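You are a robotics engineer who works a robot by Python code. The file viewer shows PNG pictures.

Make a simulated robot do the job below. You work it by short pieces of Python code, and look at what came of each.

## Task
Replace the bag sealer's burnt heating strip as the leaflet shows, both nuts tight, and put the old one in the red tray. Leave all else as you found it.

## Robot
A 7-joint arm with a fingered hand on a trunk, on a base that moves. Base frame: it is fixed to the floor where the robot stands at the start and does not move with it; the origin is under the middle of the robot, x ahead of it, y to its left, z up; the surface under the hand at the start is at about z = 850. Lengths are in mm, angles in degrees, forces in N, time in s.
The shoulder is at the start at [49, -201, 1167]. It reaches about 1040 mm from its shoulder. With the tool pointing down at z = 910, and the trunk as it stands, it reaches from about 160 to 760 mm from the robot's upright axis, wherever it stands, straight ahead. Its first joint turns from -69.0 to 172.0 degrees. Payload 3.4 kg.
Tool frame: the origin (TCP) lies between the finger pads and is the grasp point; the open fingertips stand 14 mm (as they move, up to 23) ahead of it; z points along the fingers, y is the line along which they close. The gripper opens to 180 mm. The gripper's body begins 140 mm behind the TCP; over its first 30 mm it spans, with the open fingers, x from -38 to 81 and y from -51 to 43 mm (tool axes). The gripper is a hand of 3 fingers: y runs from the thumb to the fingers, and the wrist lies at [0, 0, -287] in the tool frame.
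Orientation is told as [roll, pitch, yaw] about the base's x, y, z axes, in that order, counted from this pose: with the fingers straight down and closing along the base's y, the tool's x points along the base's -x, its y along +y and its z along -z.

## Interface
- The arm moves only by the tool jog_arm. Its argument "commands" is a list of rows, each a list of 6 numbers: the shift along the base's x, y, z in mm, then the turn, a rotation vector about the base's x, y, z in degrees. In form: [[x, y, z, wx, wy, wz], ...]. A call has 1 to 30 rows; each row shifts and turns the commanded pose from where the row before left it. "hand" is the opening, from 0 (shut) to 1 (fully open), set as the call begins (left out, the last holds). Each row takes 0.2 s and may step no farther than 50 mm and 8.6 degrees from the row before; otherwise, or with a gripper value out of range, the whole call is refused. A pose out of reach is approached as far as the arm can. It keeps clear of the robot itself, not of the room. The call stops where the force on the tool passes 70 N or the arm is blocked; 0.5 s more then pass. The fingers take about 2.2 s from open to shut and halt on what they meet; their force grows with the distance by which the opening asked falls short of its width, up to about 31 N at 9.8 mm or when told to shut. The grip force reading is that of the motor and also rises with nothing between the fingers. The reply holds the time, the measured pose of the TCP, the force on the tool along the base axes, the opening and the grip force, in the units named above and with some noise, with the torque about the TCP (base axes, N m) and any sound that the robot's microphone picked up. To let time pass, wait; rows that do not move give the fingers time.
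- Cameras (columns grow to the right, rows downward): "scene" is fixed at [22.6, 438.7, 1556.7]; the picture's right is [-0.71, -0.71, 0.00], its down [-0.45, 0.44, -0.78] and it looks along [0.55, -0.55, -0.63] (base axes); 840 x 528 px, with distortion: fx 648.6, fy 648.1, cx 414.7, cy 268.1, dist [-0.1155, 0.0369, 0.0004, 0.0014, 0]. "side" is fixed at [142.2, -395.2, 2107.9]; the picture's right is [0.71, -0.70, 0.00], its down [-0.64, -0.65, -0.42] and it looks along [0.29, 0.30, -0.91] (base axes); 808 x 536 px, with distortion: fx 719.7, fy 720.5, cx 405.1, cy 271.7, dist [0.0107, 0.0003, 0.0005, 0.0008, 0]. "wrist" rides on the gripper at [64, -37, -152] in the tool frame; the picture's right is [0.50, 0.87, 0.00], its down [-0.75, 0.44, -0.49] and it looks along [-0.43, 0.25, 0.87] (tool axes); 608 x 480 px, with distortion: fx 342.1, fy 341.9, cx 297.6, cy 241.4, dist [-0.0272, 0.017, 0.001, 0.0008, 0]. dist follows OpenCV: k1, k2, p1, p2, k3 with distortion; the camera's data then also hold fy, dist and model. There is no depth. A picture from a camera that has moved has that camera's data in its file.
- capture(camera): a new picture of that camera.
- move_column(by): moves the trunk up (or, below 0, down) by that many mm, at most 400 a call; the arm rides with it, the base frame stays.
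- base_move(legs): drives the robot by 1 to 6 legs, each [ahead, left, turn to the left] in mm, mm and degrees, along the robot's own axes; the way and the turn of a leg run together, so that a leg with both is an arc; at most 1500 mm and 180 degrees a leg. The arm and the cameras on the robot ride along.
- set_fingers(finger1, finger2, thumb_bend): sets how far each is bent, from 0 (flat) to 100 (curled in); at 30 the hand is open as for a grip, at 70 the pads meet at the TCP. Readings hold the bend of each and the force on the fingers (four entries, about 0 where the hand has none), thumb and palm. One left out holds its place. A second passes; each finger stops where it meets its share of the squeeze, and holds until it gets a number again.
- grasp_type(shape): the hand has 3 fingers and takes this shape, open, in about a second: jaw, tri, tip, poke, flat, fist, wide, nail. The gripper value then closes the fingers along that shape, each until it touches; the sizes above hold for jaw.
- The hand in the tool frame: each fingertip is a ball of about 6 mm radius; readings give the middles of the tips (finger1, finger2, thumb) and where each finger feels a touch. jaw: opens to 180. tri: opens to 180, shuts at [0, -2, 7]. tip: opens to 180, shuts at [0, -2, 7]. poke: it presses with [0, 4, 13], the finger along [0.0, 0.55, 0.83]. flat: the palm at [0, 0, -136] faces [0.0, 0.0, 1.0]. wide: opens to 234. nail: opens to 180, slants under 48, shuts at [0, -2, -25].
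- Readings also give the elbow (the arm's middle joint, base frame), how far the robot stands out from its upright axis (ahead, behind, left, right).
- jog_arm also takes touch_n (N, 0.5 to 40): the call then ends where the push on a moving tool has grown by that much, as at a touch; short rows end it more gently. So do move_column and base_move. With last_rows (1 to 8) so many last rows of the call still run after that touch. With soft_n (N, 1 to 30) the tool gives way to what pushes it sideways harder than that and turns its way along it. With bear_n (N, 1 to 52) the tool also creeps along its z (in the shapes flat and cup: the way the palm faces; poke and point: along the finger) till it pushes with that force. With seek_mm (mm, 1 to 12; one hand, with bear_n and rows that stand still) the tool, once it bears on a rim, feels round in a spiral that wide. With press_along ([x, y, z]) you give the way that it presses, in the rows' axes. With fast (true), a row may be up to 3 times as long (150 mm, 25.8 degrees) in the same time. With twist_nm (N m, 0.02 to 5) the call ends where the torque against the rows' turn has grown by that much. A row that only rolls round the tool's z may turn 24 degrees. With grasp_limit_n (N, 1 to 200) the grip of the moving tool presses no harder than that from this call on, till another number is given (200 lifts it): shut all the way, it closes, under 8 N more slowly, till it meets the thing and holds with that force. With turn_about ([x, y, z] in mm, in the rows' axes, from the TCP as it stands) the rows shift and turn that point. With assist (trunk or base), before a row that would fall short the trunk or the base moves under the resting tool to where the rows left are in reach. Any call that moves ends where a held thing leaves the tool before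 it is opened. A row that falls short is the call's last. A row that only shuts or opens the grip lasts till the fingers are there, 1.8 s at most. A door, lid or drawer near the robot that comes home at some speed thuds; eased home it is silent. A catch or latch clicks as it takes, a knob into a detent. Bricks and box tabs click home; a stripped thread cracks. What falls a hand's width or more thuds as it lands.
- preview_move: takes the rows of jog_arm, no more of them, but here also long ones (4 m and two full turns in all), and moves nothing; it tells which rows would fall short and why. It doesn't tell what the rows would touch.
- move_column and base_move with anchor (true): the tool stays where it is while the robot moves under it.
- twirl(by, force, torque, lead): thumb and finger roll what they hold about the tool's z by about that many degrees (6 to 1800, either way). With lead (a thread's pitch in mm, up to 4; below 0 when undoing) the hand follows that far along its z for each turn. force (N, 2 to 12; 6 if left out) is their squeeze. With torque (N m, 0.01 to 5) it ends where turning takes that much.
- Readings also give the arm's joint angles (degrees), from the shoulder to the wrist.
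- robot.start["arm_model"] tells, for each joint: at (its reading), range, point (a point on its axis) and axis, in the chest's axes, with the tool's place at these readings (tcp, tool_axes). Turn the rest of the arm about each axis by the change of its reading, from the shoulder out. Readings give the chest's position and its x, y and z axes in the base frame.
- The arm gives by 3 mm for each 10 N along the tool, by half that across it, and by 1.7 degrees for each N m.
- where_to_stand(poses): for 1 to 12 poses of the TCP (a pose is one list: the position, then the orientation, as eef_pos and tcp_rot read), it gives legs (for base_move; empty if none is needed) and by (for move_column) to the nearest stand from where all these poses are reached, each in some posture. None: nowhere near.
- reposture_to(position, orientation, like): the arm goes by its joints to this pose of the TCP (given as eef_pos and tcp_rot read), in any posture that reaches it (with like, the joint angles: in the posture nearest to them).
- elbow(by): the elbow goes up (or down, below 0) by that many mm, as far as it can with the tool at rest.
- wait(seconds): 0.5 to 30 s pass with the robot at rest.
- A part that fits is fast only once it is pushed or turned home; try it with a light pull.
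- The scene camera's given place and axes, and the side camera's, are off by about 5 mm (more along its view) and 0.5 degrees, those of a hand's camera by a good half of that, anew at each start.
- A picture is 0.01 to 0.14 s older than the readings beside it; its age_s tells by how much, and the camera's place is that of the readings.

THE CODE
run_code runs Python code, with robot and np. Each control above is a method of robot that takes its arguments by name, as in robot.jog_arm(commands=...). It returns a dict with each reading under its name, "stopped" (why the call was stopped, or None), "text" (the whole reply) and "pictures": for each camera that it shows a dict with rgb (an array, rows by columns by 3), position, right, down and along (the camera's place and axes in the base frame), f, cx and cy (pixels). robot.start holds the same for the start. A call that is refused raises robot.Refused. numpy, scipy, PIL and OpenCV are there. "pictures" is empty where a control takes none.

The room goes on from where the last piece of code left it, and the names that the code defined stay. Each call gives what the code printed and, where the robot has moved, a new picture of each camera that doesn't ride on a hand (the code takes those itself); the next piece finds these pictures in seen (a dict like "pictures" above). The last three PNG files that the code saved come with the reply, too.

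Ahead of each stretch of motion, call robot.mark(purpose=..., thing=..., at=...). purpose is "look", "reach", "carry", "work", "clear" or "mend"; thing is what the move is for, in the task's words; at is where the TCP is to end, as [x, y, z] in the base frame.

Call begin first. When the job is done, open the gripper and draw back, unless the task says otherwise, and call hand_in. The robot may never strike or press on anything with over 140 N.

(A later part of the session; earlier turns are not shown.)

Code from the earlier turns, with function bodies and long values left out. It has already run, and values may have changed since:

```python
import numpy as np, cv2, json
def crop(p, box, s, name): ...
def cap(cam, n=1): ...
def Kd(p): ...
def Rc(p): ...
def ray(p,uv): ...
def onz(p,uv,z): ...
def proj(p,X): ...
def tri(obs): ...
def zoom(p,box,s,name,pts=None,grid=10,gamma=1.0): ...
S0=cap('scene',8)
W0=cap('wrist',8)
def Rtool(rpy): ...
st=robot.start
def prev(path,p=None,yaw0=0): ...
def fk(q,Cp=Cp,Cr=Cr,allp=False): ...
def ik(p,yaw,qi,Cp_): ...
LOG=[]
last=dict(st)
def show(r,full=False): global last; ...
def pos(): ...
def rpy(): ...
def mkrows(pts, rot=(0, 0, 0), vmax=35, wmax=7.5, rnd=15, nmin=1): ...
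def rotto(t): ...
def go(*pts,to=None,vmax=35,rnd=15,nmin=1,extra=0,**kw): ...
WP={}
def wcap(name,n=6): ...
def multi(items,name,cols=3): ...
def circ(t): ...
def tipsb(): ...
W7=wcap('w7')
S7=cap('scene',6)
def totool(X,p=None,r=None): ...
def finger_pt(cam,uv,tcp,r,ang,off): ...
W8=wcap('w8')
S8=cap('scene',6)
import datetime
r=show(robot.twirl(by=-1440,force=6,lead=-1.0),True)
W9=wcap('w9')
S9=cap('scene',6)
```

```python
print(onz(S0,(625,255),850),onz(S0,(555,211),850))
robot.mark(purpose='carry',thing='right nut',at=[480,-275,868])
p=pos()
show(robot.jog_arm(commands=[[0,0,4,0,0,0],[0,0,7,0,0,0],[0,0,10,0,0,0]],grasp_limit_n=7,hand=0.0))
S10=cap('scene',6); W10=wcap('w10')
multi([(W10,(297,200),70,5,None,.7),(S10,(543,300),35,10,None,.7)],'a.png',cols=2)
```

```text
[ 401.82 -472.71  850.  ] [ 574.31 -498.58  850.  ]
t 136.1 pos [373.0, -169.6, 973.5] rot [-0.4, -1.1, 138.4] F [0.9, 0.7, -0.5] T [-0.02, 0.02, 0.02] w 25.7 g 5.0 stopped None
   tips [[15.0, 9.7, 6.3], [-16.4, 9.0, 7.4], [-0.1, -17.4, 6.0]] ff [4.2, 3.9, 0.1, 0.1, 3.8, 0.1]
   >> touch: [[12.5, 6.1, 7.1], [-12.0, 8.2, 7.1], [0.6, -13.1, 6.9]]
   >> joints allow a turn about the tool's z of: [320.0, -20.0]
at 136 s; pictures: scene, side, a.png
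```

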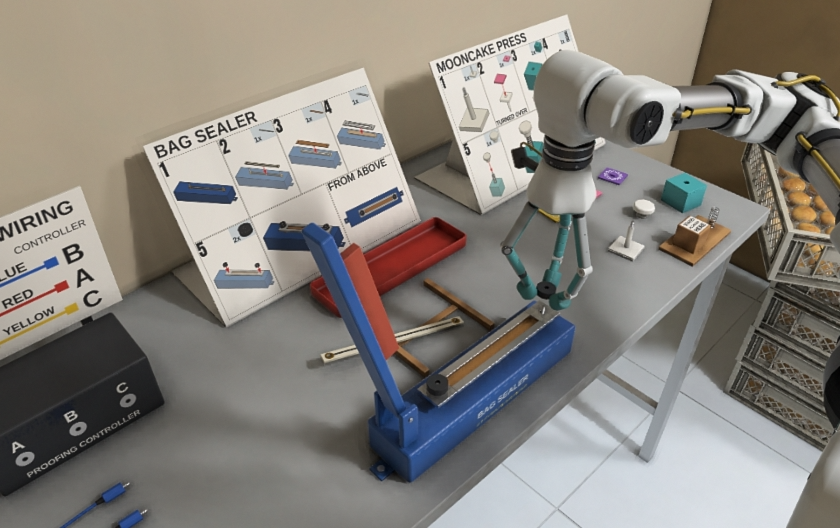

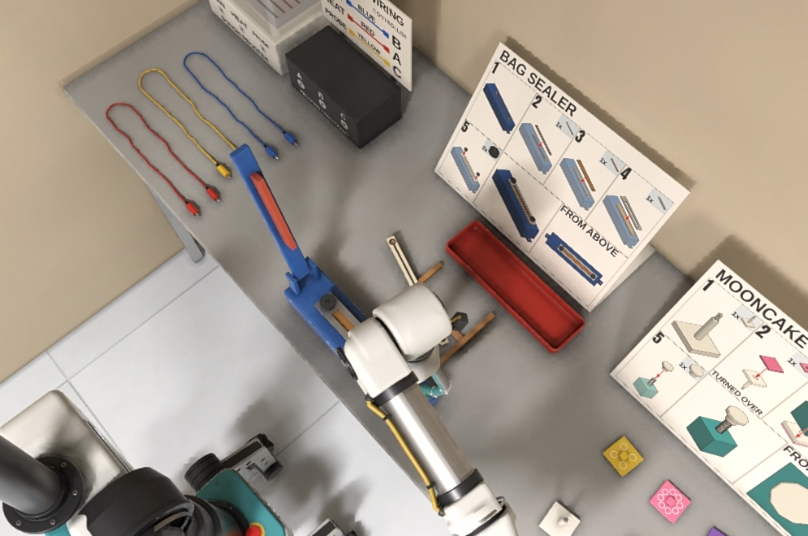

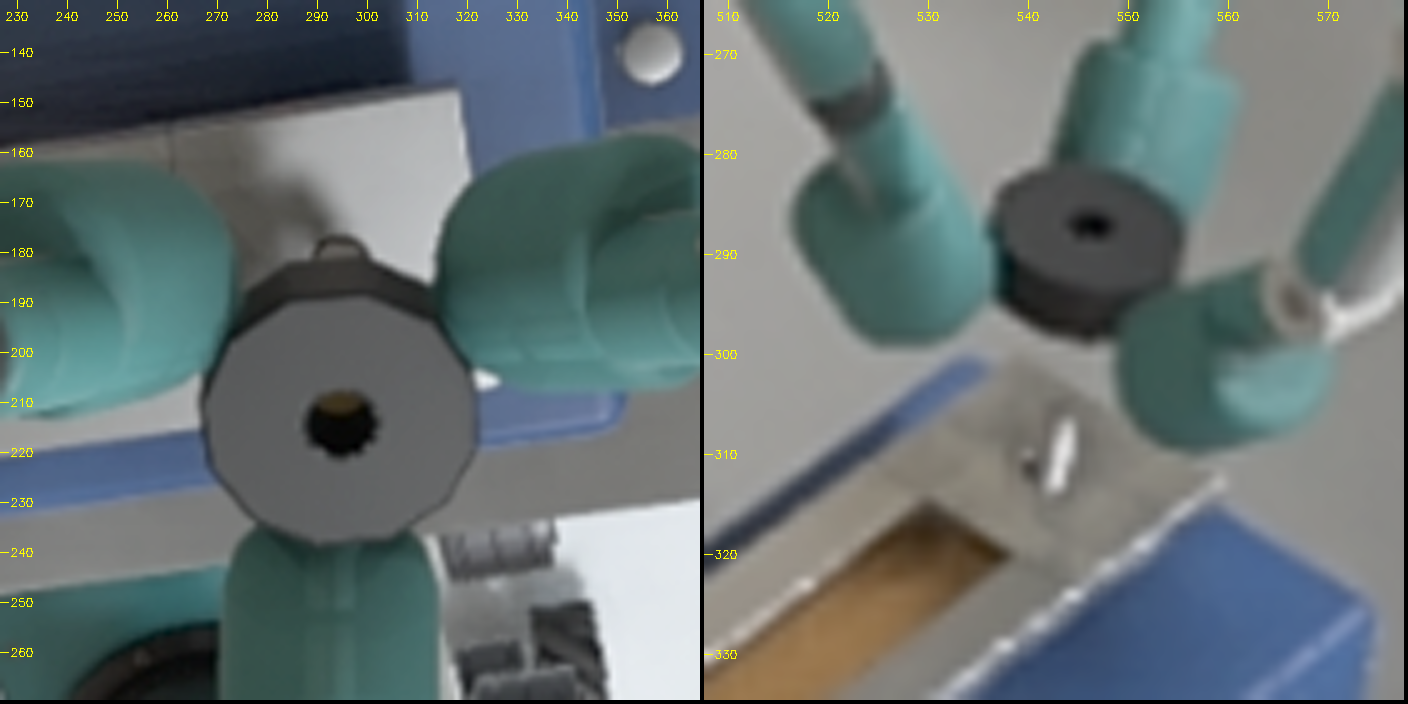

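```python
go((470,-255,965),(490,-275,930),(490,-275,880),to=(0,0,88.2),rnd=40)
show(robot.jog_arm(commands=[[0,0,-2,0,0,0]]*10,touch_n=2.5),True)
S11=cap('scene',6); W11=wcap('w11')
multi([(W11,(297,200),70,5,None,.7),(S11,tuple(proj(S11,pos())[0]),35,10,None,.7)],'a.png',cols=2)
```

```text
t 138.4 pos [490.2, -274.2, 880.9] rot [-0.1, 0.1, 88.3] F [0.5, -0.4, -0.3] T [-0.01, 0.03, 0.01] w 25.0 g 4.8 stopped None
   tips [[15.5, 7.8, 7.4], [-15.0, 9.1, 6.7], [1.0, -17.2, 7.1]] ff [4.0, 3.8, 0.0, 0.0, 3.6, 0.0]
   >> touch: [[12.7, 6.2, 7.2], [-11.3, 8.1, 7.0], [1.0, -13.1, 7.1]]
   >> joints allow a turn about the tool's z of: [290.0, -40.0]
time_s: 140.9
eef_pos: [490.5, -273.6, 864.5]
tcp_rot: [0.0, 0.0, 88.3]
force: [0.0, -1.0, 0.8]
ft_torque: [0.01, -0.01, -0.02]
width: 24.0
gripper_force: 5.4
shape: tip
bend: [65.0, 65.0, 65.0]
finger forces: [5.6, 5.8, 0.0, 0.0, 4.5, 0.0]
fingertips: [[14.9, 8.7, 7.0], [-15.0, 9.1, 6.7], [1.0, -17.2, 7.1]]
touch: [[11.8, 6.6, 6.8], [-12.1, 8.4, 8.1], [1.6, -13.1, 7.0]]
joint angles: [88.6, 55.5, -82.6, 110.4, 86.5, -93.0, -123.8]
elbow: [201.5, -497.8, 1141.0]
joints allow a turn about the tool's z of: [290.0, -40.0]
trunk travel left (down, up): [-273.0, 270.0]
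robot x, y, heading: [-93.3, 1.9, -0.0]
stands out: [654.0, 266.0, 238.0, 581.0]
chest position: [-57.6, -5.9, 1165.4]
chest axes: [[0.9948, 0.0004, -0.1016], [0.0001, 1.0, 0.0047], [0.1016, -0.0046, 0.9948]]
stopped in row 10: the force on the tool changed by as much as was asked; the commanded pose now lies on the row's line, as far along as the tool got
at 141 s; pictures: scene, side, a.png
```

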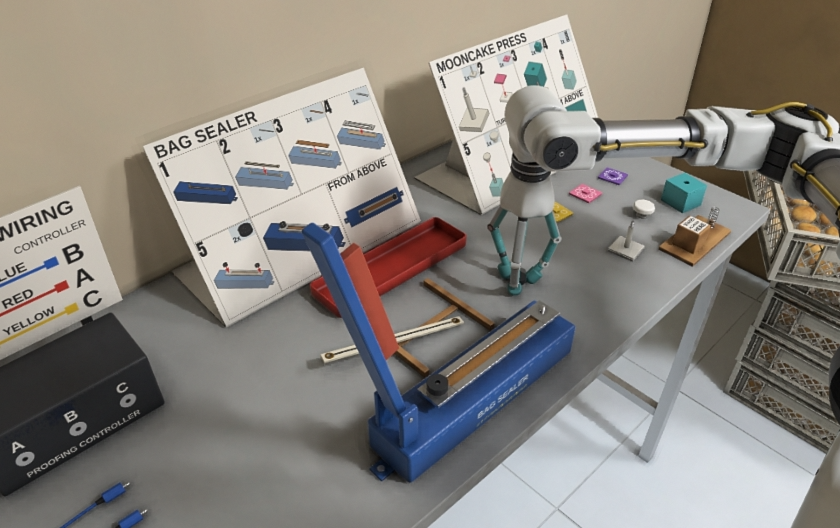

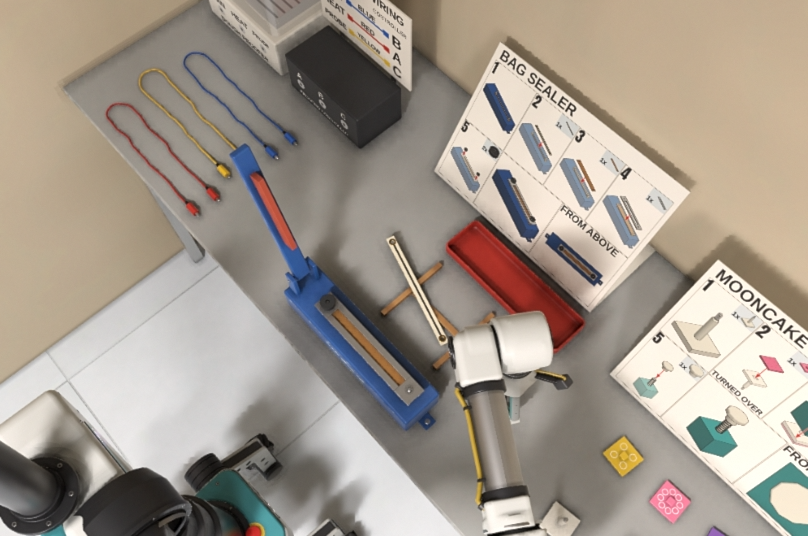

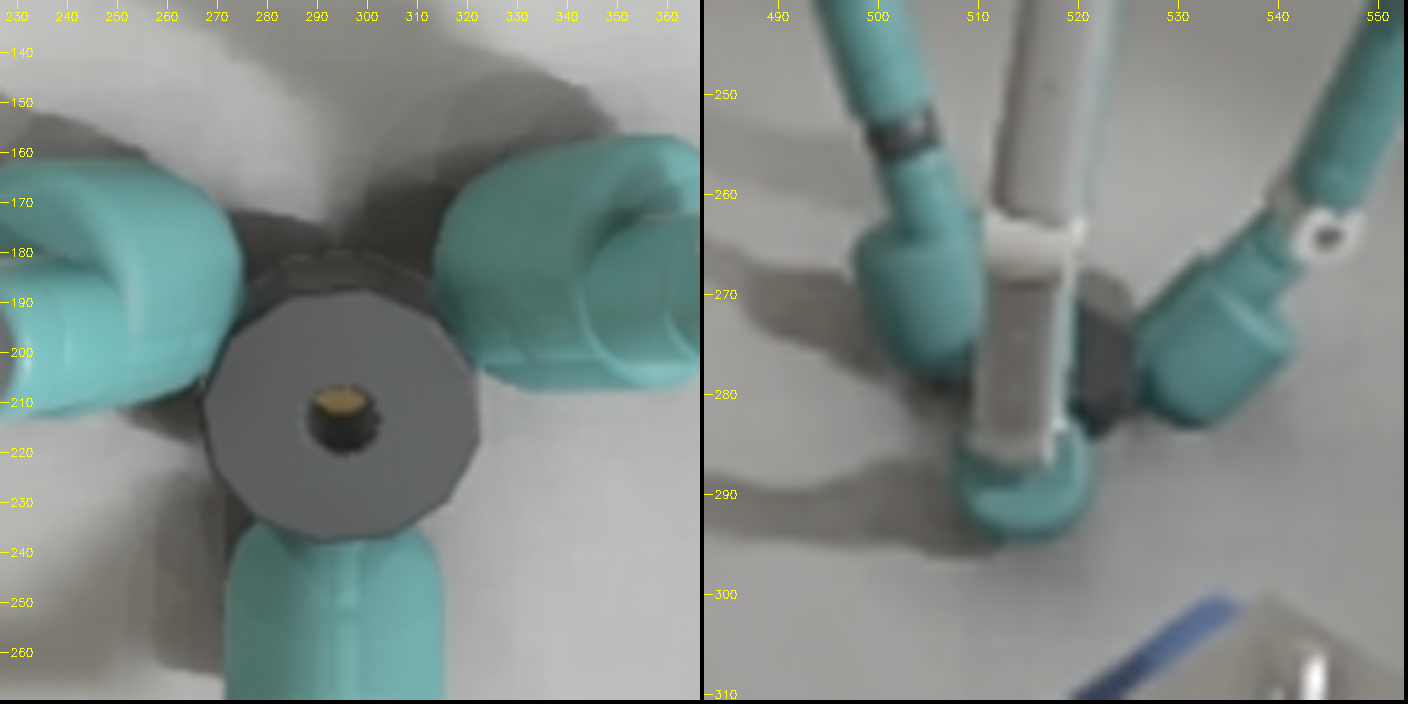

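```python
robot.mark(purpose='clear',thing='right nut',at=[490,-274,900])
NB_rest=pos().copy()
show(robot.jog_arm(commands=[[0,0,0.4,0,0,0],[0,0,0,0,0,0]],hand=0.22))
W12=wcap('w12'); S12=cap('scene',6)
robot.mark(purpose='reach',thing='left nut',at=[380,41.5,944])
go((490,-274,930),(470,-200,985),(385,10,990),(380,41,970),to=(0,0,88.2),rnd=40,vmax=42)
print(last['joint angles'],last['elbow'])
W13=wcap('w13'); S13=cap('scene',6); D13=cap('side',6)
multi([(W12,(297,200),70,5,None,.7),(W13,(297,200),70,5,None,.7),(S13,tuple(proj(S13,NB_rest-[0,0,5])[0]),25,14,None,.7),(S13,(420,330),88,4,None,.8)],'a.png',cols=2)
```

```text
t 142.3 pos [489.6, -273.9, 864.9] rot [0.0, 0.0, 88.3] F [-0.1, 0.9, -0.1] T [0.01, 0.02, -0.01] w 40.2 g 0.0 stopped None
   tips [[22.3, 12.7, 7.2], [-21.9, 12.8, 7.5], [0.0, -25.6, 6.6]] ff [0.0, 0.1, 0.0, 0.0, 0.1, 0.1]
   >> joints allow a turn about the tool's z of: [290.0, -40.0]
t 145.2 pos [380.4, 39.3, 970.2] rot [0.0, 0.2, 88.2] F [0.1, -0.4, 0.1] T [0.0, 0.01, -0.04] w 40.2 g 0.0 stopped None
   tips [[22.3, 12.7, 7.2], [-21.9, 12.8, 7.5], [0.0, -25.6, 6.6]] ff [0.0, 0.0, 0.0, 0.0, 0.1, 0.0]
   >> joints allow a turn about the tool's z of: [290.0, -90.0]
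[99.9, 21.9, -79.1, 118.5, 99.4, -99.3, -80.5] [323.2, -316.6, 1200.3]
at 145 s; pictures: scene, side, a.png
```

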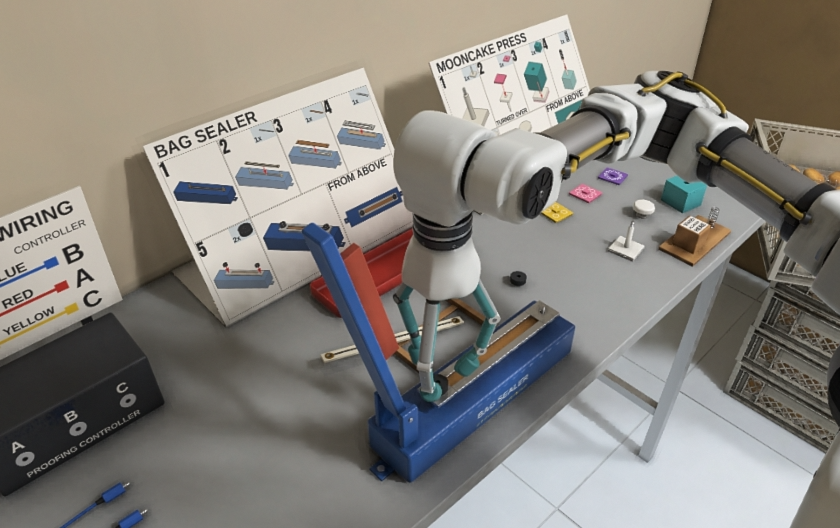

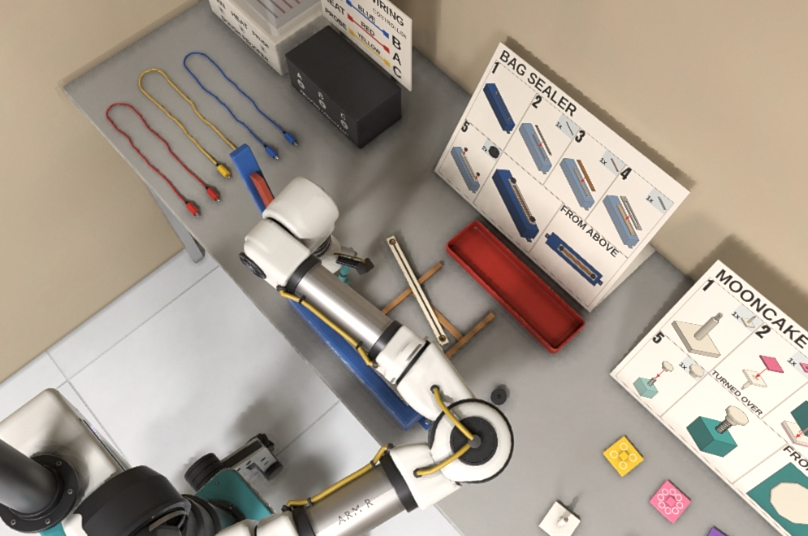

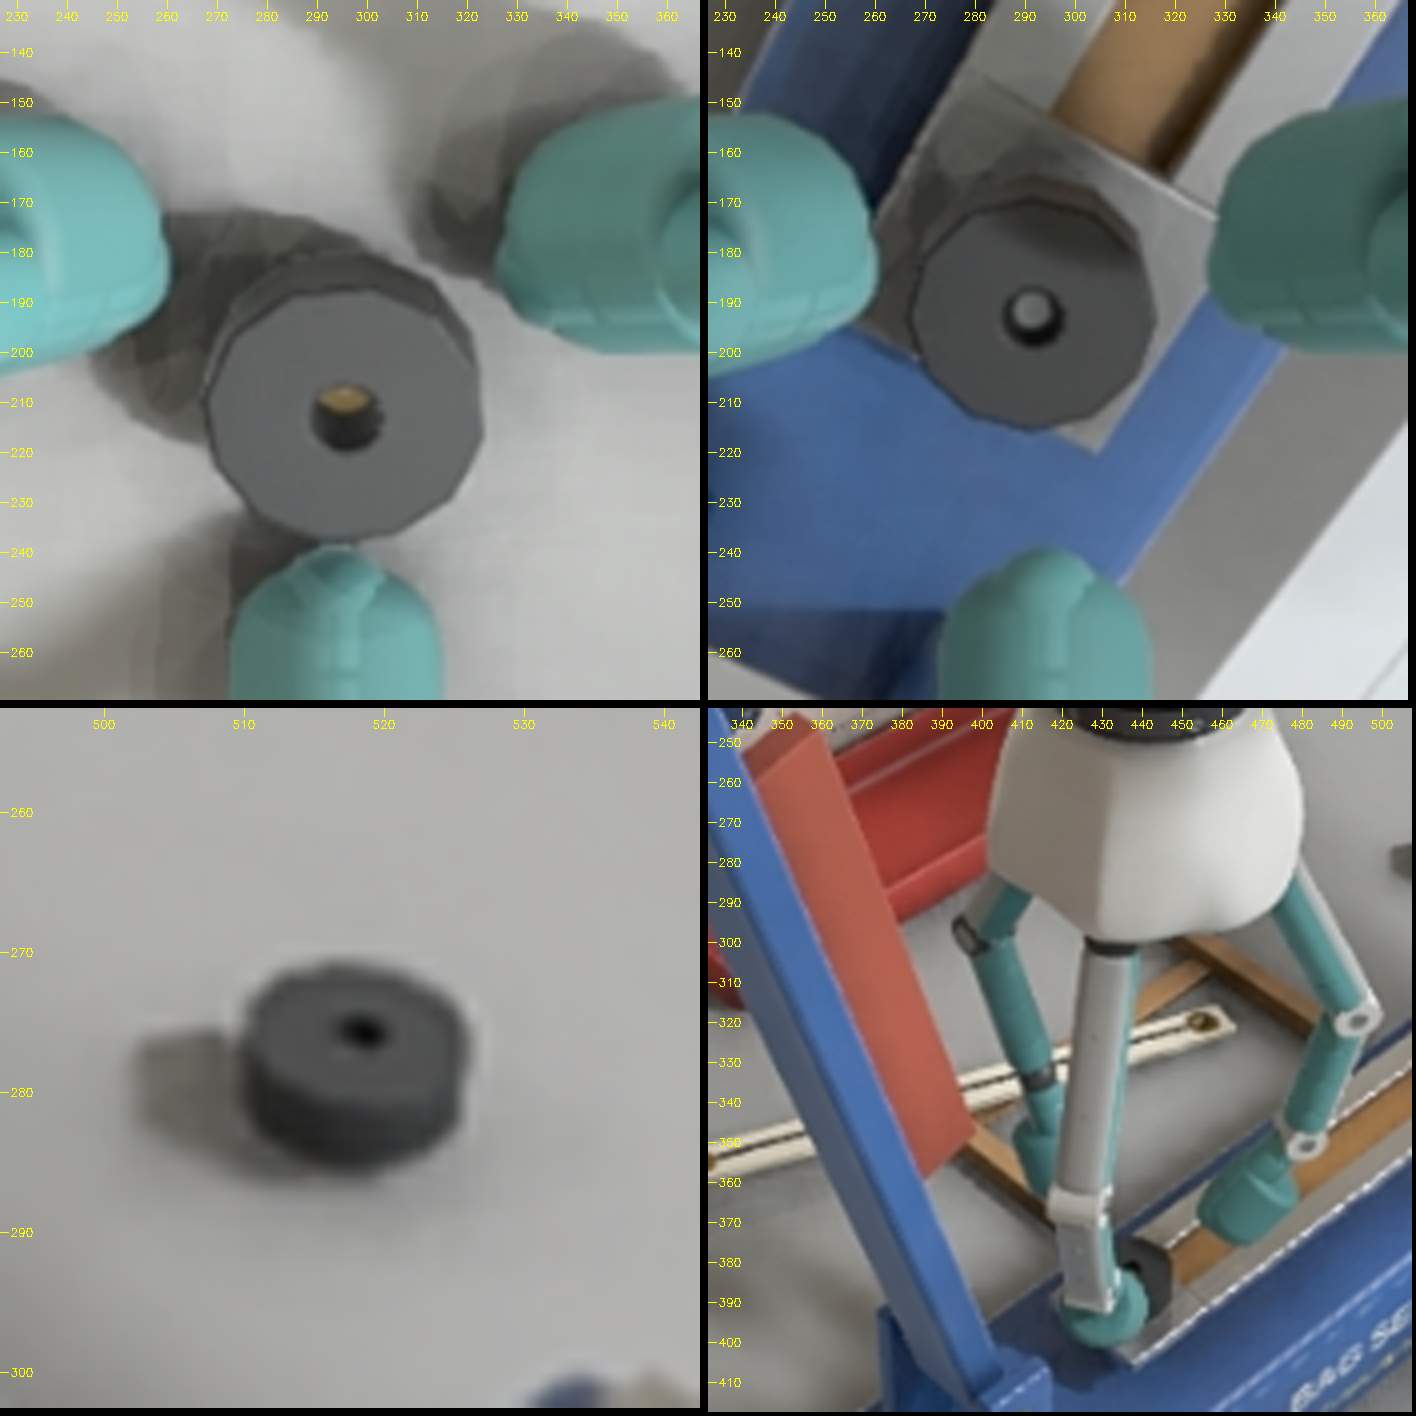

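```python
def tool_cam(p):
    T=Rtool(p['rpy']); return (np.array(p['position'])-p['tcp'])@T, Rc(p)@T
for n in ['w1','w3','w5','w7','w9','w11','w13']:
    a,b=tool_cam(WP[n]); print(n,a,b[2],b[0])
def px2tool(p,uv,zt):
    o,r=ray(p,uv); T=Rtool(p['rpy']); o=(o-p['tcp'])@T; r=r@T
    return o+r*(zt-o[2])/r[2]
for n,uv in (('w9',(295.2,213.6)),('w10',(295,214.3)),('w11',(295.2,213.1))):
    print(n,px2tool(WP[n],uv,2.5))
off=px2tool(WP['w9'],(295.1,213.7),2.5); off[2]=0
for n,uv in (('w3',(297.8,197)),('w4',(298.7,215)),('w5',(298.7,215.2)),('w7',(295.3,213)),('w13',(291.6,192.9))):
    p=WP[n]; t=px2tool(p,uv,p['tcp'][2]-942.3)-off
    print(n,t,p['tcp']+Rtool(p['rpy'])@t)
```

```text
w1 [  64.21  -37.12 -153.86] [-0.43  0.24  0.87] [0.5  0.87 0.  ]
w3 [  64.96  -38.2  -153.55] [-0.43  0.25  0.87] [0.5  0.87 0.  ]
w5 [  65.35  -37.57 -152.08] [-0.43  0.25  0.87] [0.5  0.87 0.  ]
w7 [  63.49  -38.26 -152.4 ] [-0.43  0.24  0.87] [0.5  0.87 0.  ]
w9 [  63.92  -34.21 -154.24] [-0.43  0.25  0.87] [ 0.5   0.87 -0.  ]
w11 [  65.41  -37.56 -152.3 ] [-0.43  0.24  0.87] [0.5  0.87 0.  ]
w13 [  62.84  -35.87 -152.48] [-0.43  0.25  0.87] [0.5  0.87 0.  ]
w9 [0.56 0.94 2.5 ]
w10 [ 0.69 -1.85  2.5 ]
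w11 [ 3.16 -3.22  2.5 ]
w3 [ 0.23 -1.8  28.7 ] [ 377.49 -171.74  942.31]
w4 [ 2.04 -1.68  2.9 ] [ 376.32 -170.7   942.32]
w5 [ 2.   -1.68  2.8 ] [ 376.73 -170.67  942.32]
w7 [ 0.91 -5.04  2.4 ] [ 377.4  -169.54  942.29]
w13 [-0.44 -4.56 27.9 ] [384.97  39.5  942.3 ]
at 145 s; pictures: none, as the robot has not moved
```

```python
for i in range(4):
    c=robot.capture(camera='wrist'); p=c['pictures']['wrist']; print(p['position'],p['along'],p['right'],c['text'][:150])
for n,uv,z in (('w1',(576.9,210.5),942.3),('w2',(484.2,151.4),942.3),('w3',(297.8,197),942.3),('w5',(298.7,215.2),942.3),('w7',(295.3,213),943.3),('w8',(292.9,212.2),945.9)):
    print(n,onz(WP[n],uv,z))
CT=np.array([64,-37,-152.])
for n in WP:
    p=WP[n]; print(n,'tcp read',p['tcp'],'from cam',np.array(p['position'])-Rtool(p['rpy'])@CT)
print(W0['position'],st['eef_pos'],np.array(W0['position'])-Rtool(st['tcp_rot'])@CT)
for L in LOG:
    a,b=fk(np.array(L['joint angles']),np.array(L['chest position']),np.array(L['chest axes']).T)
    print(L['time_s'],L['eef_pos'],a-np.array(L['eef_pos']))
```

```text
[ 414.3  -24.1 1122.9] [-0.23  0.43 -0.87] [-0.88 -0.47  0.  ] taken
[ 414.3  -24.1 1122.9] [-0.23  0.43 -0.87] [-0.88 -0.47  0.  ] taken
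[ 414.3  -24.1 1122.9] [-0.23  0.43 -0.87] [-0.88 -0.47  0.  ] taken
[ 414.3  -24.1 1122.9] [-0.23  0.43 -0.87] [-0.88 -0.47  0.  ] taken
w1 [ 374.5  -171.29  942.3 ]
w2 [ 375.72 -172.81  942.3 ]
w3 [ 376.55 -172.19  942.3 ]
w5 [ 375.78 -171.12  942.3 ]
w7 [ 376.68 -170.42  943.3 ]
w8 [ 375.17 -166.45  945.9 ]
w1 tcp read [ 573.3  -99.4 1021. ] from cam [ 573.42  -99.62 1022.85]
w2 tcp read [ 481.9  -99.5 1022.9] from cam [ 481.62 -101.22 1022.95]
w3 tcp read [ 375.6 -171.4  971. ] from cam [ 376.76 -172.39  972.56]
w4 tcp read [ 374.7 -168.6  945.2] from cam [ 375.32 -169.87  945.19]
w5 tcp read [ 375.1 -168.6  945.1] from cam [ 375.62 -169.97  945.19]
w6 tcp read [ 374.7 -168.5  945. ] from cam [ 375.12 -169.77  945.09]
w7 tcp read [ 372.4 -168.5  944.7] from cam [ 373.67 -168.03  945.1 ]
w8 tcp read [ 372.  -168.2  947.5] from cam [ 372.8  -168.63  949.79]
w9 tcp read [ 374.6 -167.9  951.7] from cam [ 372.71 -169.98  953.92]
w10 tcp read [ 373.  -169.6  973.5] from cam [ 373.1  -169.75  974.8 ]
w11 tcp read [ 490.5 -273.6  864.5] from cam [ 491.01 -275.03  864.8 ]
w12 tcp read [ 489.6 -273.9  864.9] from cam [ 490.61 -274.73  865.3 ]
w13 tcp read [380.4  39.3 970.2] from cam [379.31  40.5  970.68]
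[ 503.1   28.5 1191.5] [566.3, 66.3, 1037.7] [ 567.1    65.77 1039.56]
0.9 [566.0, 66.7, 1037.7] [-3.33  2.24  3.87]
5.0 [573.3, -99.4, 1021.0] [-4.49  2.05  4.4 ]
6.3 [481.9, -99.5, 1022.9] [-4.65  3.03  3.6 ]
8.1 [375.6, -171.4, 971.0] [-3.47  3.03  4.16]
9.6 [374.7, -168.6, 945.2] [-3.37  1.75  2.86]
11.1 [375.1, -168.6, 945.1] [-3.2   1.66  3.03]
11.6 [374.7, -168.5, 945.0] [-3.16  1.66  2.94]
43.0 [372.4, -168.5, 944.7] [-2.85  2.14  2.75]
116.0 [372.0, -168.2, 947.5] [-3.94  2.37  2.7 ]
117.7 [371.9, -168.5, 947.4] [-4.47  1.57  2.75]
134.9 [374.6, -167.9, 951.7] [-5.83  0.99  3.76]
136.1 [373.0, -169.6, 973.5] [-3.96  2.06  3.07]
138.4 [490.2, -274.2, 880.9] [-3.52  0.91  2.31]
140.9 [490.5, -273.6, 864.5] [-2.92  1.24  2.65]
142.3 [489.6, -273.9, 864.9] [-2.13  1.89  2.25]
145.2 [380.4, 39.3, 970.2] [-4.29  3.44  3.46]
at 145 s; pictures: none, as the robot has not moved
```

```python
RT=np.array([[0.5,0.866,0],[-0.7536,0.4344,-0.4934],[-0.4268,0.2477,0.8697]])
RT=np.mean([tool_cam(WP[n])[1] for n in WP],0); u_,s_,v_=np.linalg.svd(RT); RT=u_@v_
print(RT)
TC=dict(W13); TC.pop('rgb'); TC.update(position=CT.copy(),right=RT[0],down=RT[1],along=RT[2])
o=onz(TC,(295.1,213.7),2.5); print(o); TC['position']=CT-[o[0],o[1],0]
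def rel(d,vmax=12,nmin=1,rot=(0,0,0),**kw):
    return show(robot.jog_arm(commands=mkrows([np.zeros(3),np.array(d,float)],rot,vmax=vmax,nmin=nmin),**kw))
t=onz(TC,(291.6,192.9),970.4-942.3); d=Rtool(rpy())@np.array([t[0],t[1],0]); print(t,d)
rel([d[0],d[1],944.8-970.4],touch_n=6)
W14=wcap('w14'); S14=cap('scene',6)
multi([(W14,(297,210),60,6,None,.7),(S14,(420,360),88,4,None,.8)],'a.png',cols=2)
zoom(W14,(0,0,608,480),2,'b.png',grid=50)
```

```text
[[ 0.5   0.87  0.  ]
 [-0.75  0.44 -0.49]
 [-0.43  0.25  0.87]]
[ 1.35 -2.4   2.5 ]
[-0.24 -2.34 28.1 ] [ 2.35  0.17 -0.  ]
t 146.8 pos [382.9, 40.7, 944.1] rot [0.0, 0.1, 88.3] F [-0.9, 0.0, -1.1] T [-0.01, -0.01, -0.03] w 40.2 g 0.0 stopped None
   tips [[22.3, 12.7, 7.2], [-21.9, 12.8, 7.5], [0.0, -25.6, 6.6]] ff [0.1, 0.0, 0.1, 0.1, 0.0, 0.0]
   >> joints allow a turn about the tool's z of: [300.0, -90.0]
at 147 s; pictures: scene, side, a.png, b.png
```

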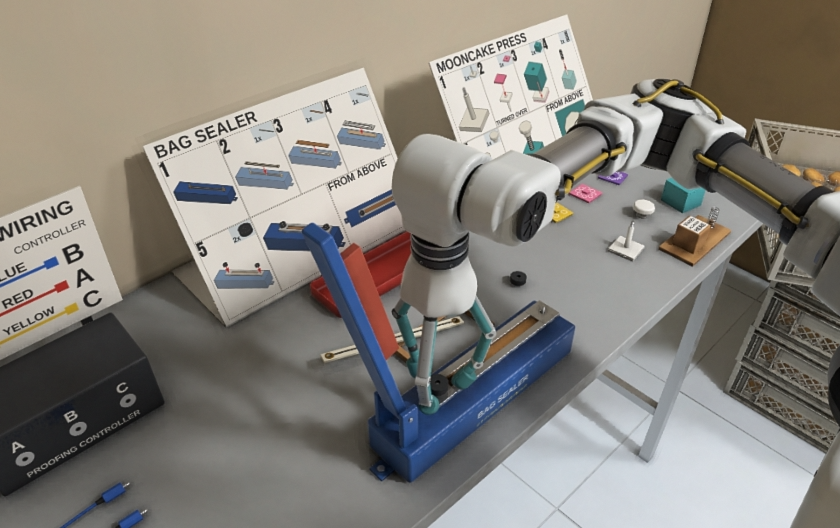

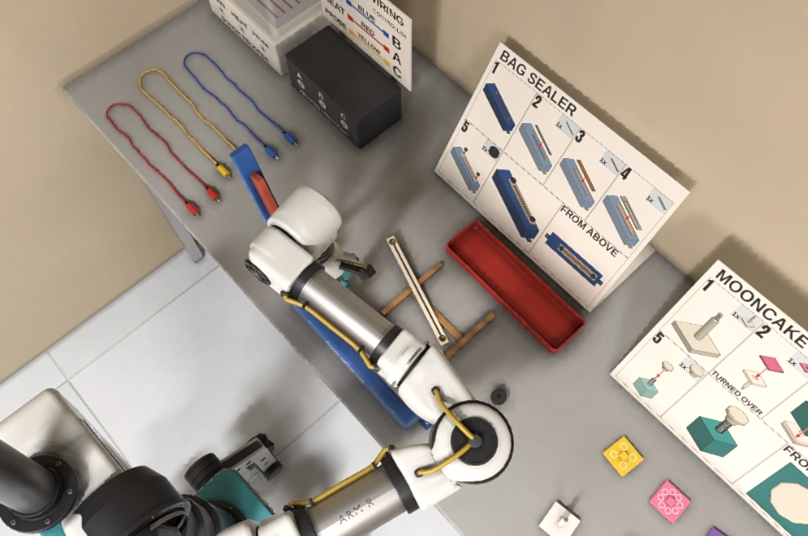

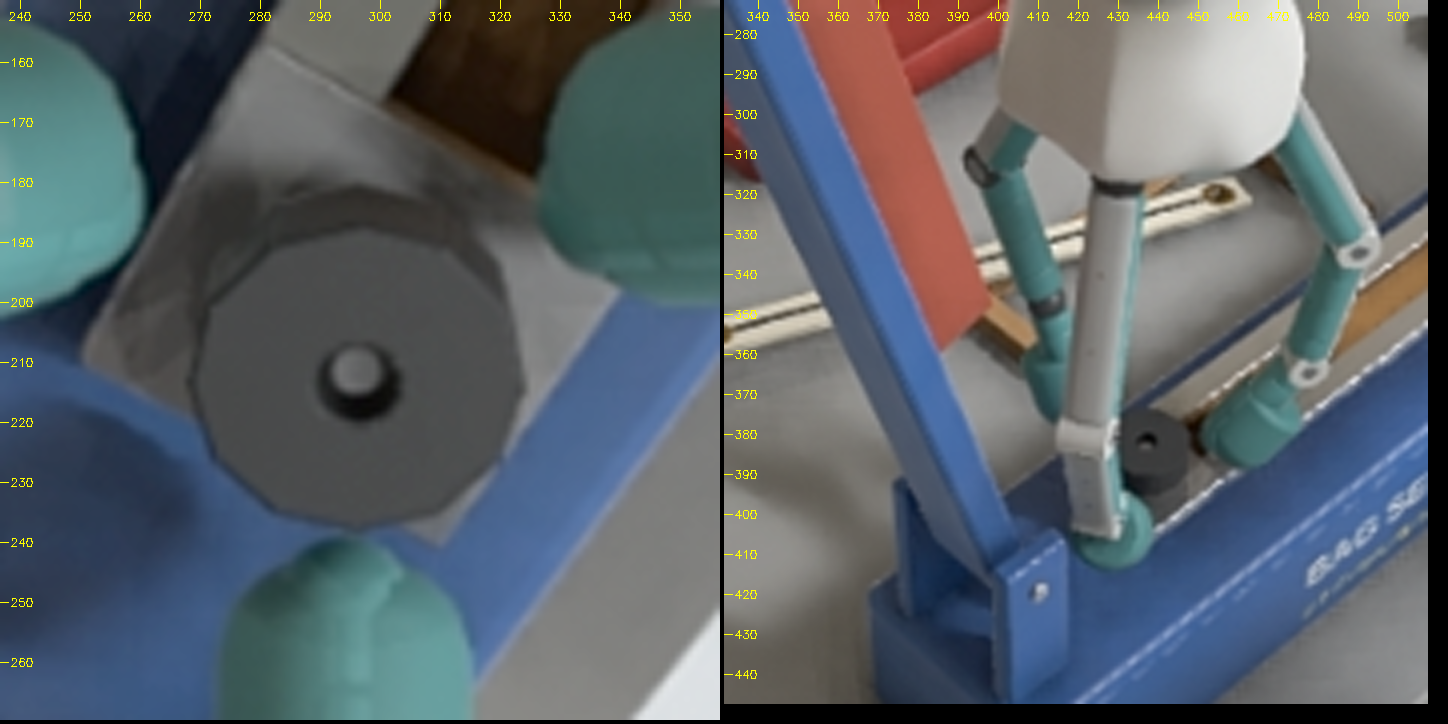

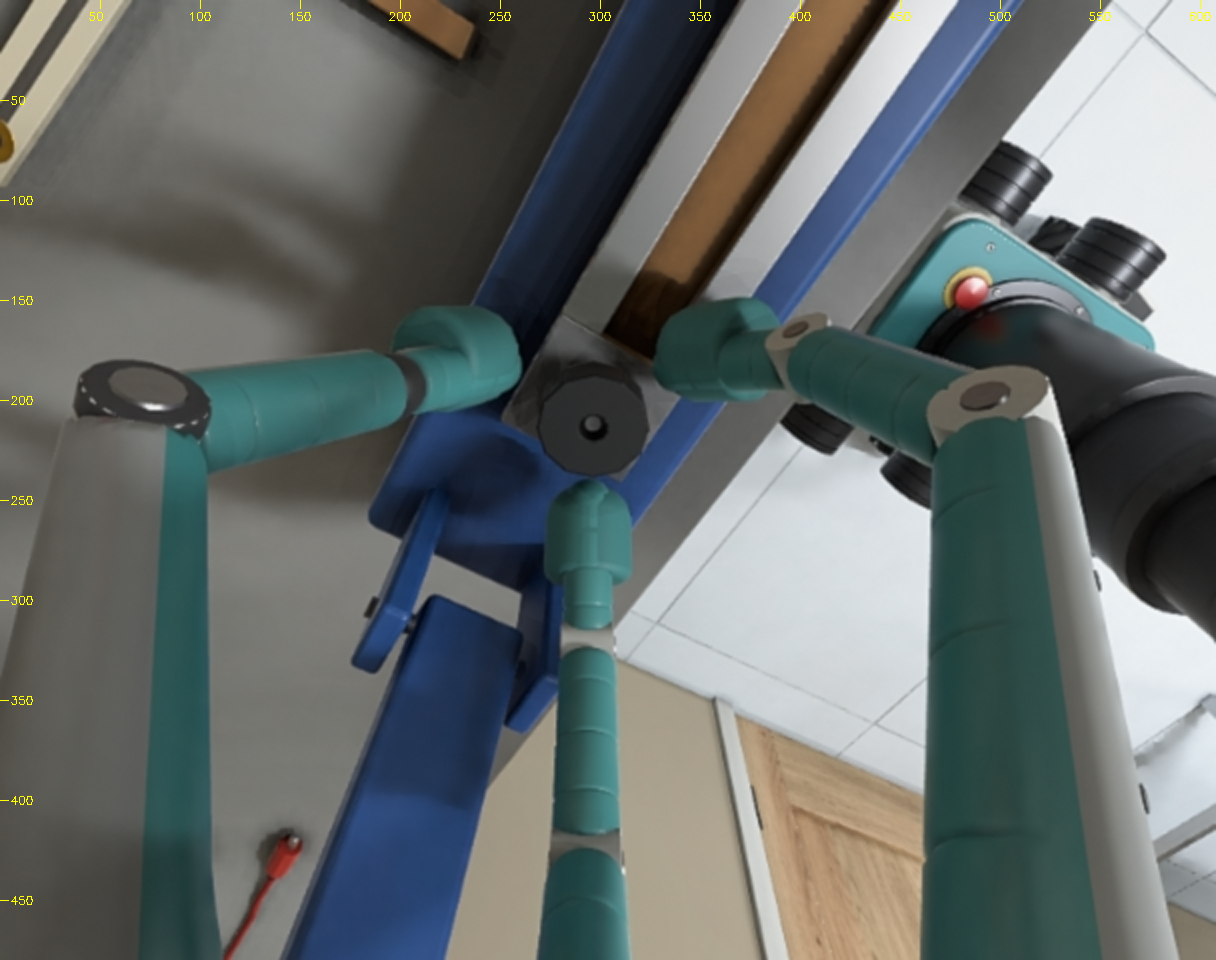

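```python
robot.mark(purpose='work',thing='left nut',at=[382.5,40.5,949])
r=show(robot.twirl(by=-1620,force=8,lead=-1.0),True)
W15=wcap('w15'); S15=cap('scene',6)
multi([(W15,(297,210),60,6,None,.7),(S15,(420,360),88,4,None,.8)],'a.png',cols=2)
```

```text
time_s: 218.7
eef_pos: [380.9, 41.4, 947.2]
tcp_rot: [0.6, -0.7, 157.8]
force: [-0.1, 0.2, 0.3]
mean force: [-0.13, -0.11, 0.13]
ft_torque: [0.0, -0.01, 0.03]
width: 35.8
gripper_force: 0.1
shape: tip
bend: [62.0, 62.0, 62.0]
finger forces: [0.1, 0.0, 0.0, 0.1, 0.0, 0.1]
fingertips: [[21.0, 12.6, 7.4], [-20.3, 11.7, 7.6], [-0.4, -24.7, 6.8]]
joint angles: [89.5, 19.9, -72.2, 118.2, 93.2, -107.0, -149.8]
elbow: [328.4, -301.5, 1134.8]
trunk travel left (down, up): [-272.0, 271.0]
robot x, y, heading: [-93.3, 1.9, -0.0]
stands out: [573.0, 264.0, 238.0, 376.0]
chest position: [-57.4, -3.1, 1167.4]
chest axes: [[0.9948, 0.0002, -0.1019], [0.0001, 1.0, 0.0025], [0.1019, -0.0025, 0.9948]]
fingers rolled: -970.0
strokes: 6
at 219 s; pictures: scene, side, a.png
```

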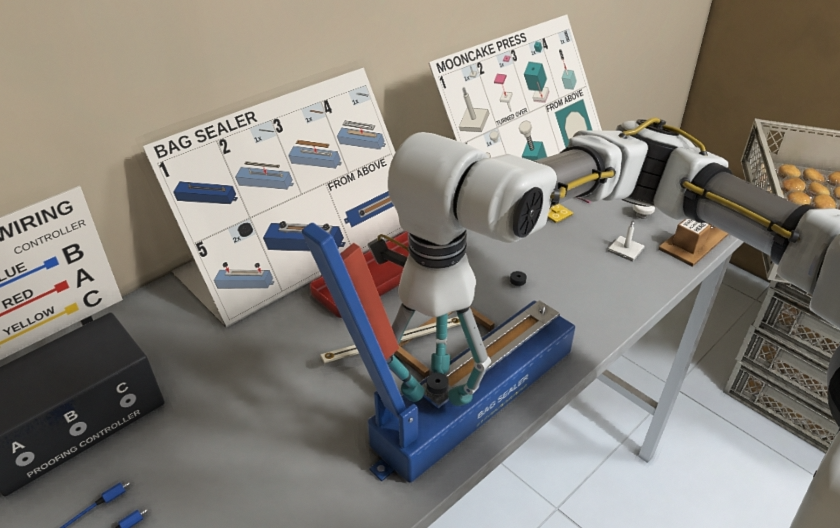

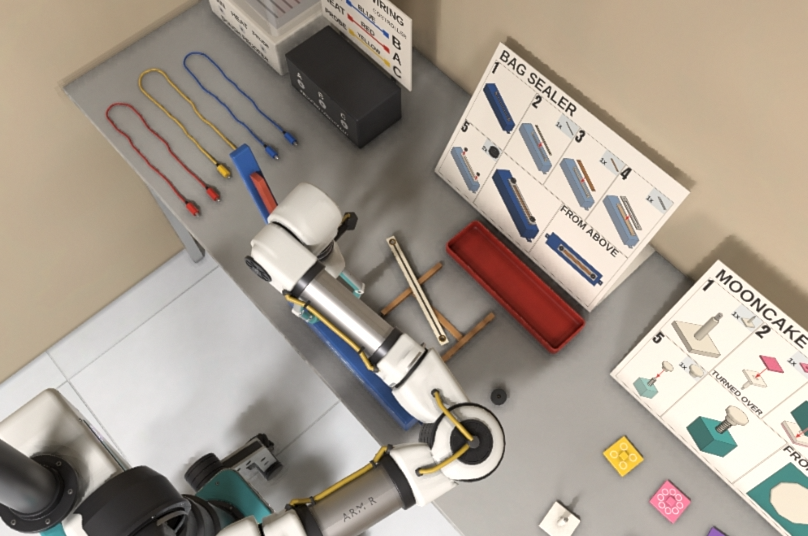

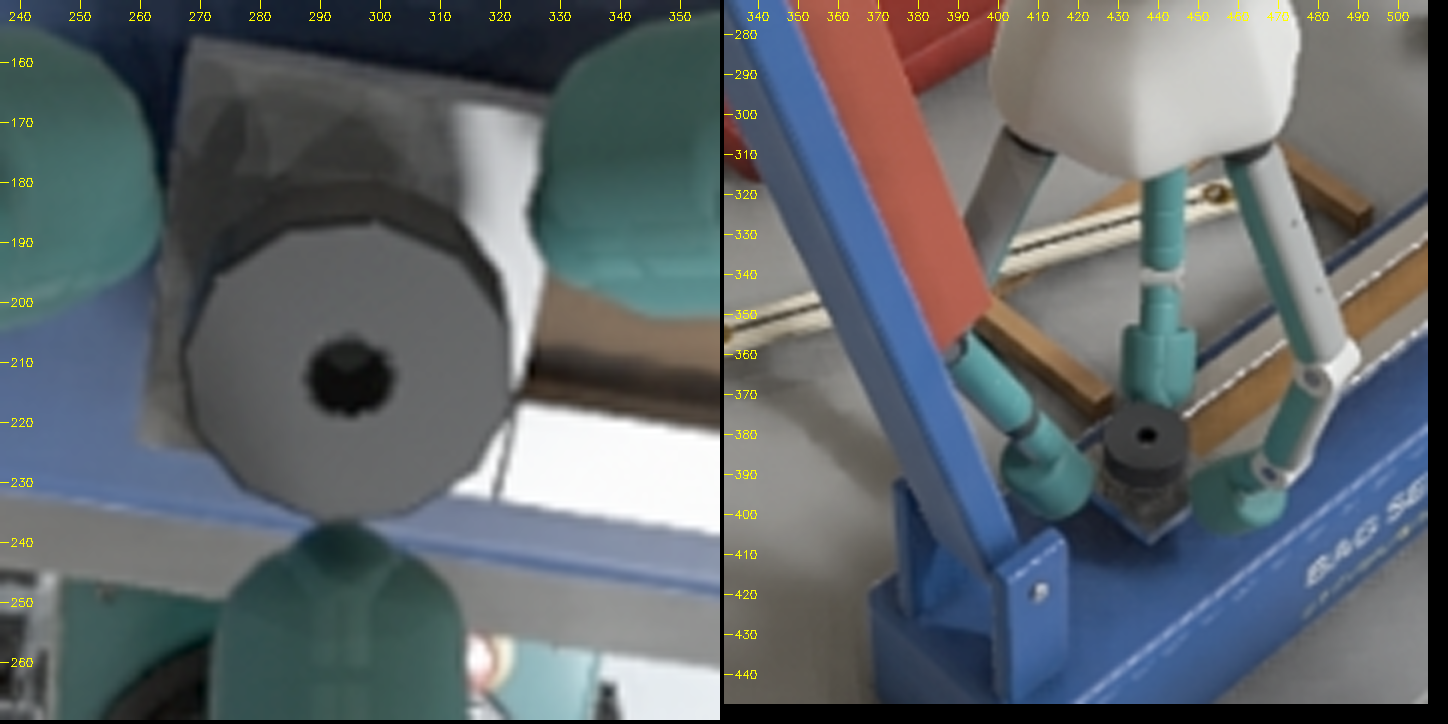

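```python
r=show(robot.twirl(by=-900,force=6,lead=-1.0),True)
W16=wcap('w16'); S16=cap('scene',6)
multi([(W16,(297,210),60,6,None,.7),(S16,(420,360),88,4,None,.8)],'a.png',cols=2)
```

```text
time_s: 261.6
eef_pos: [380.8, 40.4, 954.0]
tcp_rot: [1.1, -0.6, 157.4]
force: [-1.0, 0.4, -1.1]
ft_torque: [-0.01, 0.02, 0.02]
width: 23.5
gripper_force: 6.1
shape: tip
bend: [65.0, 65.0, 65.0]
finger forces: [5.4, 5.3, 0.0, 0.0, 5.7, 0.0]
fingertips: [[15.5, 8.9, 6.8], [-15.3, 9.0, 6.7], [-0.2, -16.4, 8.0]]
touch: [[12.0, 6.5, 7.0], [-11.1, 8.0, 7.8], [0.7, -12.8, 7.4]]
joint angles: [94.7, 20.6, -75.6, 117.8, 96.6, -103.7, -149.4]
elbow: [332.1, -307.3, 1160.5]
trunk travel left (down, up): [-268.0, 274.0]
robot x, y, heading: [-93.3, 1.9, -0.0]
stands out: [574.0, 264.0, 238.0, 378.0]
chest position: [-55.9, -1.9, 1162.5]
chest axes: [[0.9944, 0.0002, -0.1057], [0.0001, 1.0, 0.0024], [0.1057, -0.0024, 0.9944]]
fingers rolled: -540.0
strokes: 4
stopped: it has come off its thread and is still held
at 262 s; pictures: scene, side, a.png
```

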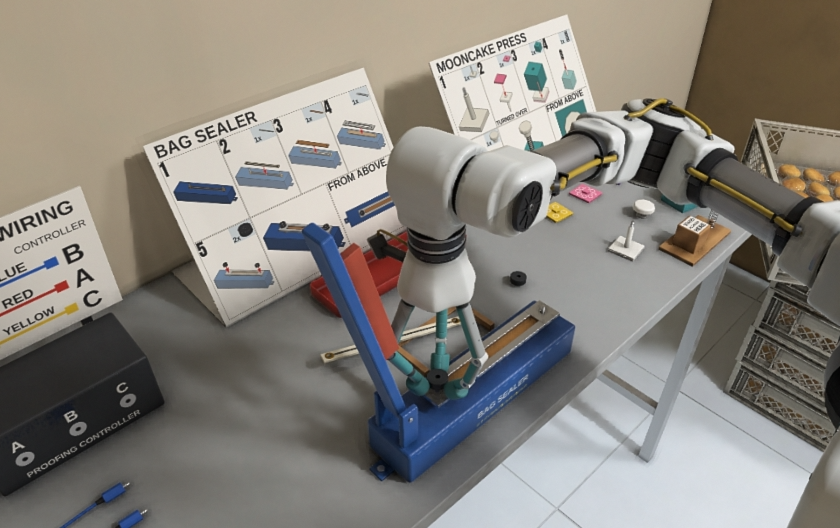

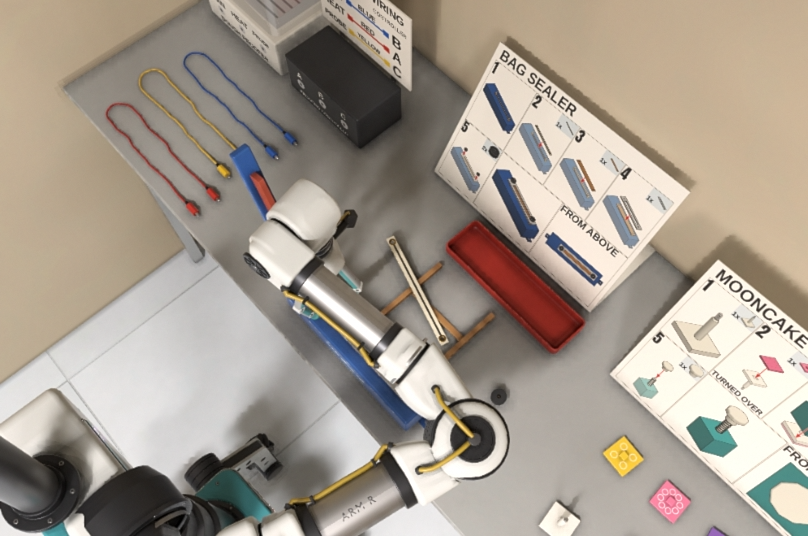

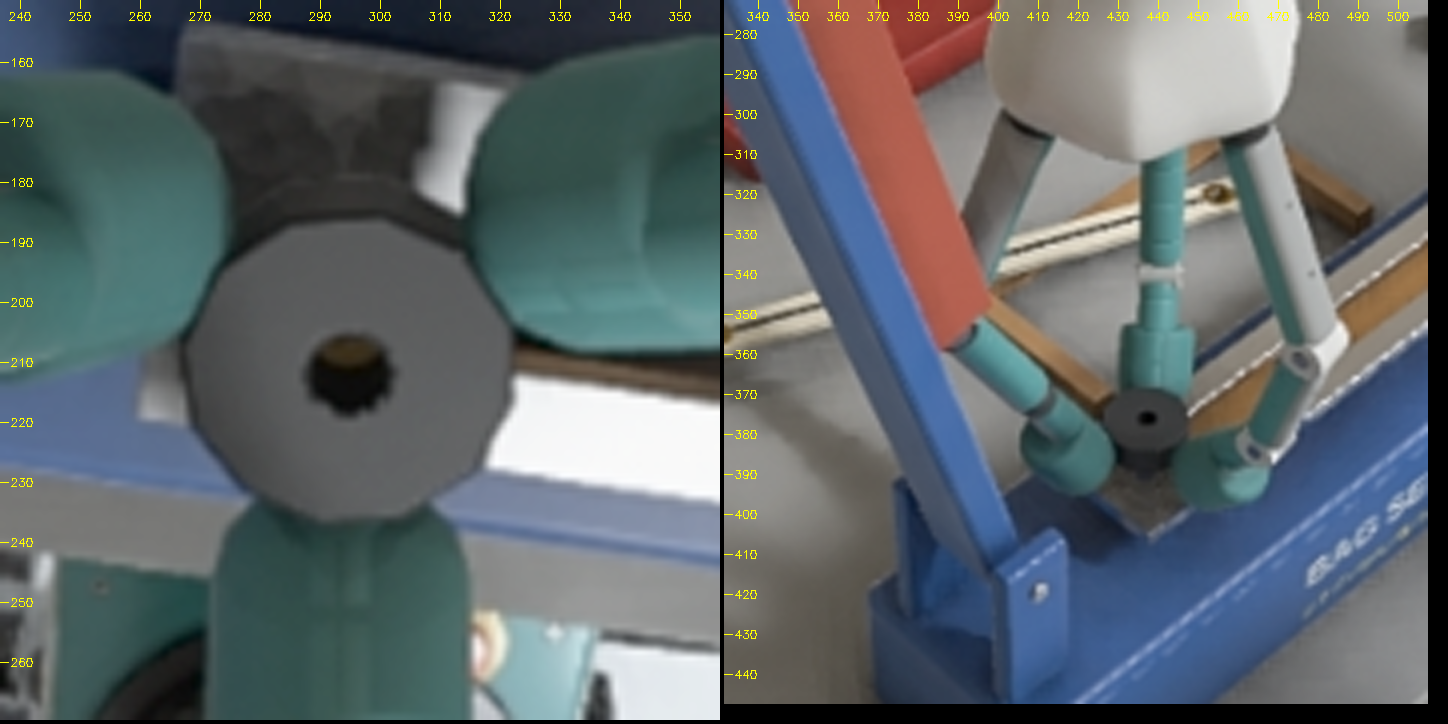

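```python
print('box corner',onz(S0,(164,403),850), 'plug',onz(S0,(130,484),853))
robot.mark(purpose='carry',thing='left nut',at=[515,130,865])
show(robot.jog_arm(commands=[[0,0,4,0,0,0],[0,0,7,0,0,0],[0,-1,9,0,0,0]],grasp_limit_n=7,hand=0.0))
go((480,45,975),(515,130,935),(515,130,874),to=(0,0,88.2),rnd=45)
show(robot.jog_arm(commands=[[0,0,-1.5,0,0,0]]*9,touch_n=2.5))
W17=wcap('w17'); S17=cap('scene',6); D17=cap('side',6)
multi([(W17,(297,200),70,5,None,.7),(S17,tuple(proj(S17,pos())[0]),35,10,None,.7)],'a.png',cols=2)
zoom(S17,(410,280,580,420),7,'b.png')
```

```text
box corner [677.1  283.84 850.  ] plug [586.43 381.15 853.  ]
t 262.7 pos [381.3, 40.2, 973.6] rot [1.1, -0.5, 157.4] F [0.2, -0.2, -0.5] T [-0.01, -0.01, 0.0] w 23.9 g 6.8 stopped None
   tips [[15.5, 8.9, 6.8], [-15.2, 7.6, 7.4], [-0.2, -16.4, 8.0]] ff [7.0, 5.7, 0.0, 0.1, 6.8, 0.0]
   >> touch: [[12.3, 6.4, 6.9], [-10.3, 7.6, 5.7], [1.2, -12.8, 7.1]]
   >> joints allow a turn about the tool's z of: [360.0, -20.0]
t 265.3 pos [513.9, 130.6, 873.5] rot [0.2, 0.1, 88.2] F [-0.4, 0.7, 0.7] T [0.02, 0.0, 0.02] w 23.5 g 4.7 stopped None
   tips [[16.1, 9.8, 7.9], [-15.9, 9.8, 7.0], [-0.2, -16.4, 8.0]] ff [4.7, 4.1, 0.0, 0.1, 4.4, 0.0]
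   >> touch: [[12.4, 6.1, 7.2], [-10.8, 7.8, 7.3], [1.0, -13.7, 6.5]]
   >> joints allow a turn about the tool's z of: [280.0, -70.0]
t 267.7 pos [514.6, 131.3, 863.7] rot [0.1, 0.1, 88.2] F [0.2, -0.6, 0.2] T [0.0, -0.01, -0.02] w 24.9 g 6.1 stopped stopped in row 9: the force on the tool changed by as much as was asked; the commanded pose now lies on the row's line, as far along as the tool got
   tips [[15.9, 9.9, 6.4], [-15.9, 9.8, 7.0], [-0.1, -15.6, 7.0]] ff [6.2, 5.2, 0.0, 0.0, 5.8, 0.0]
   >> touch: [[11.7, 7.8, 6.4], [-11.0, 7.9, 6.5], [0.8, -12.0, 5.9]]
   >> joints allow a turn about the tool's z of: [280.0, -70.0]
   >> stopped in row 9: the force on the tool changed by as much as was asked; the commanded pose now lies on the row's line, as far along as the tool got
at 268 s; pictures: scene, side, a.png, b.png
```

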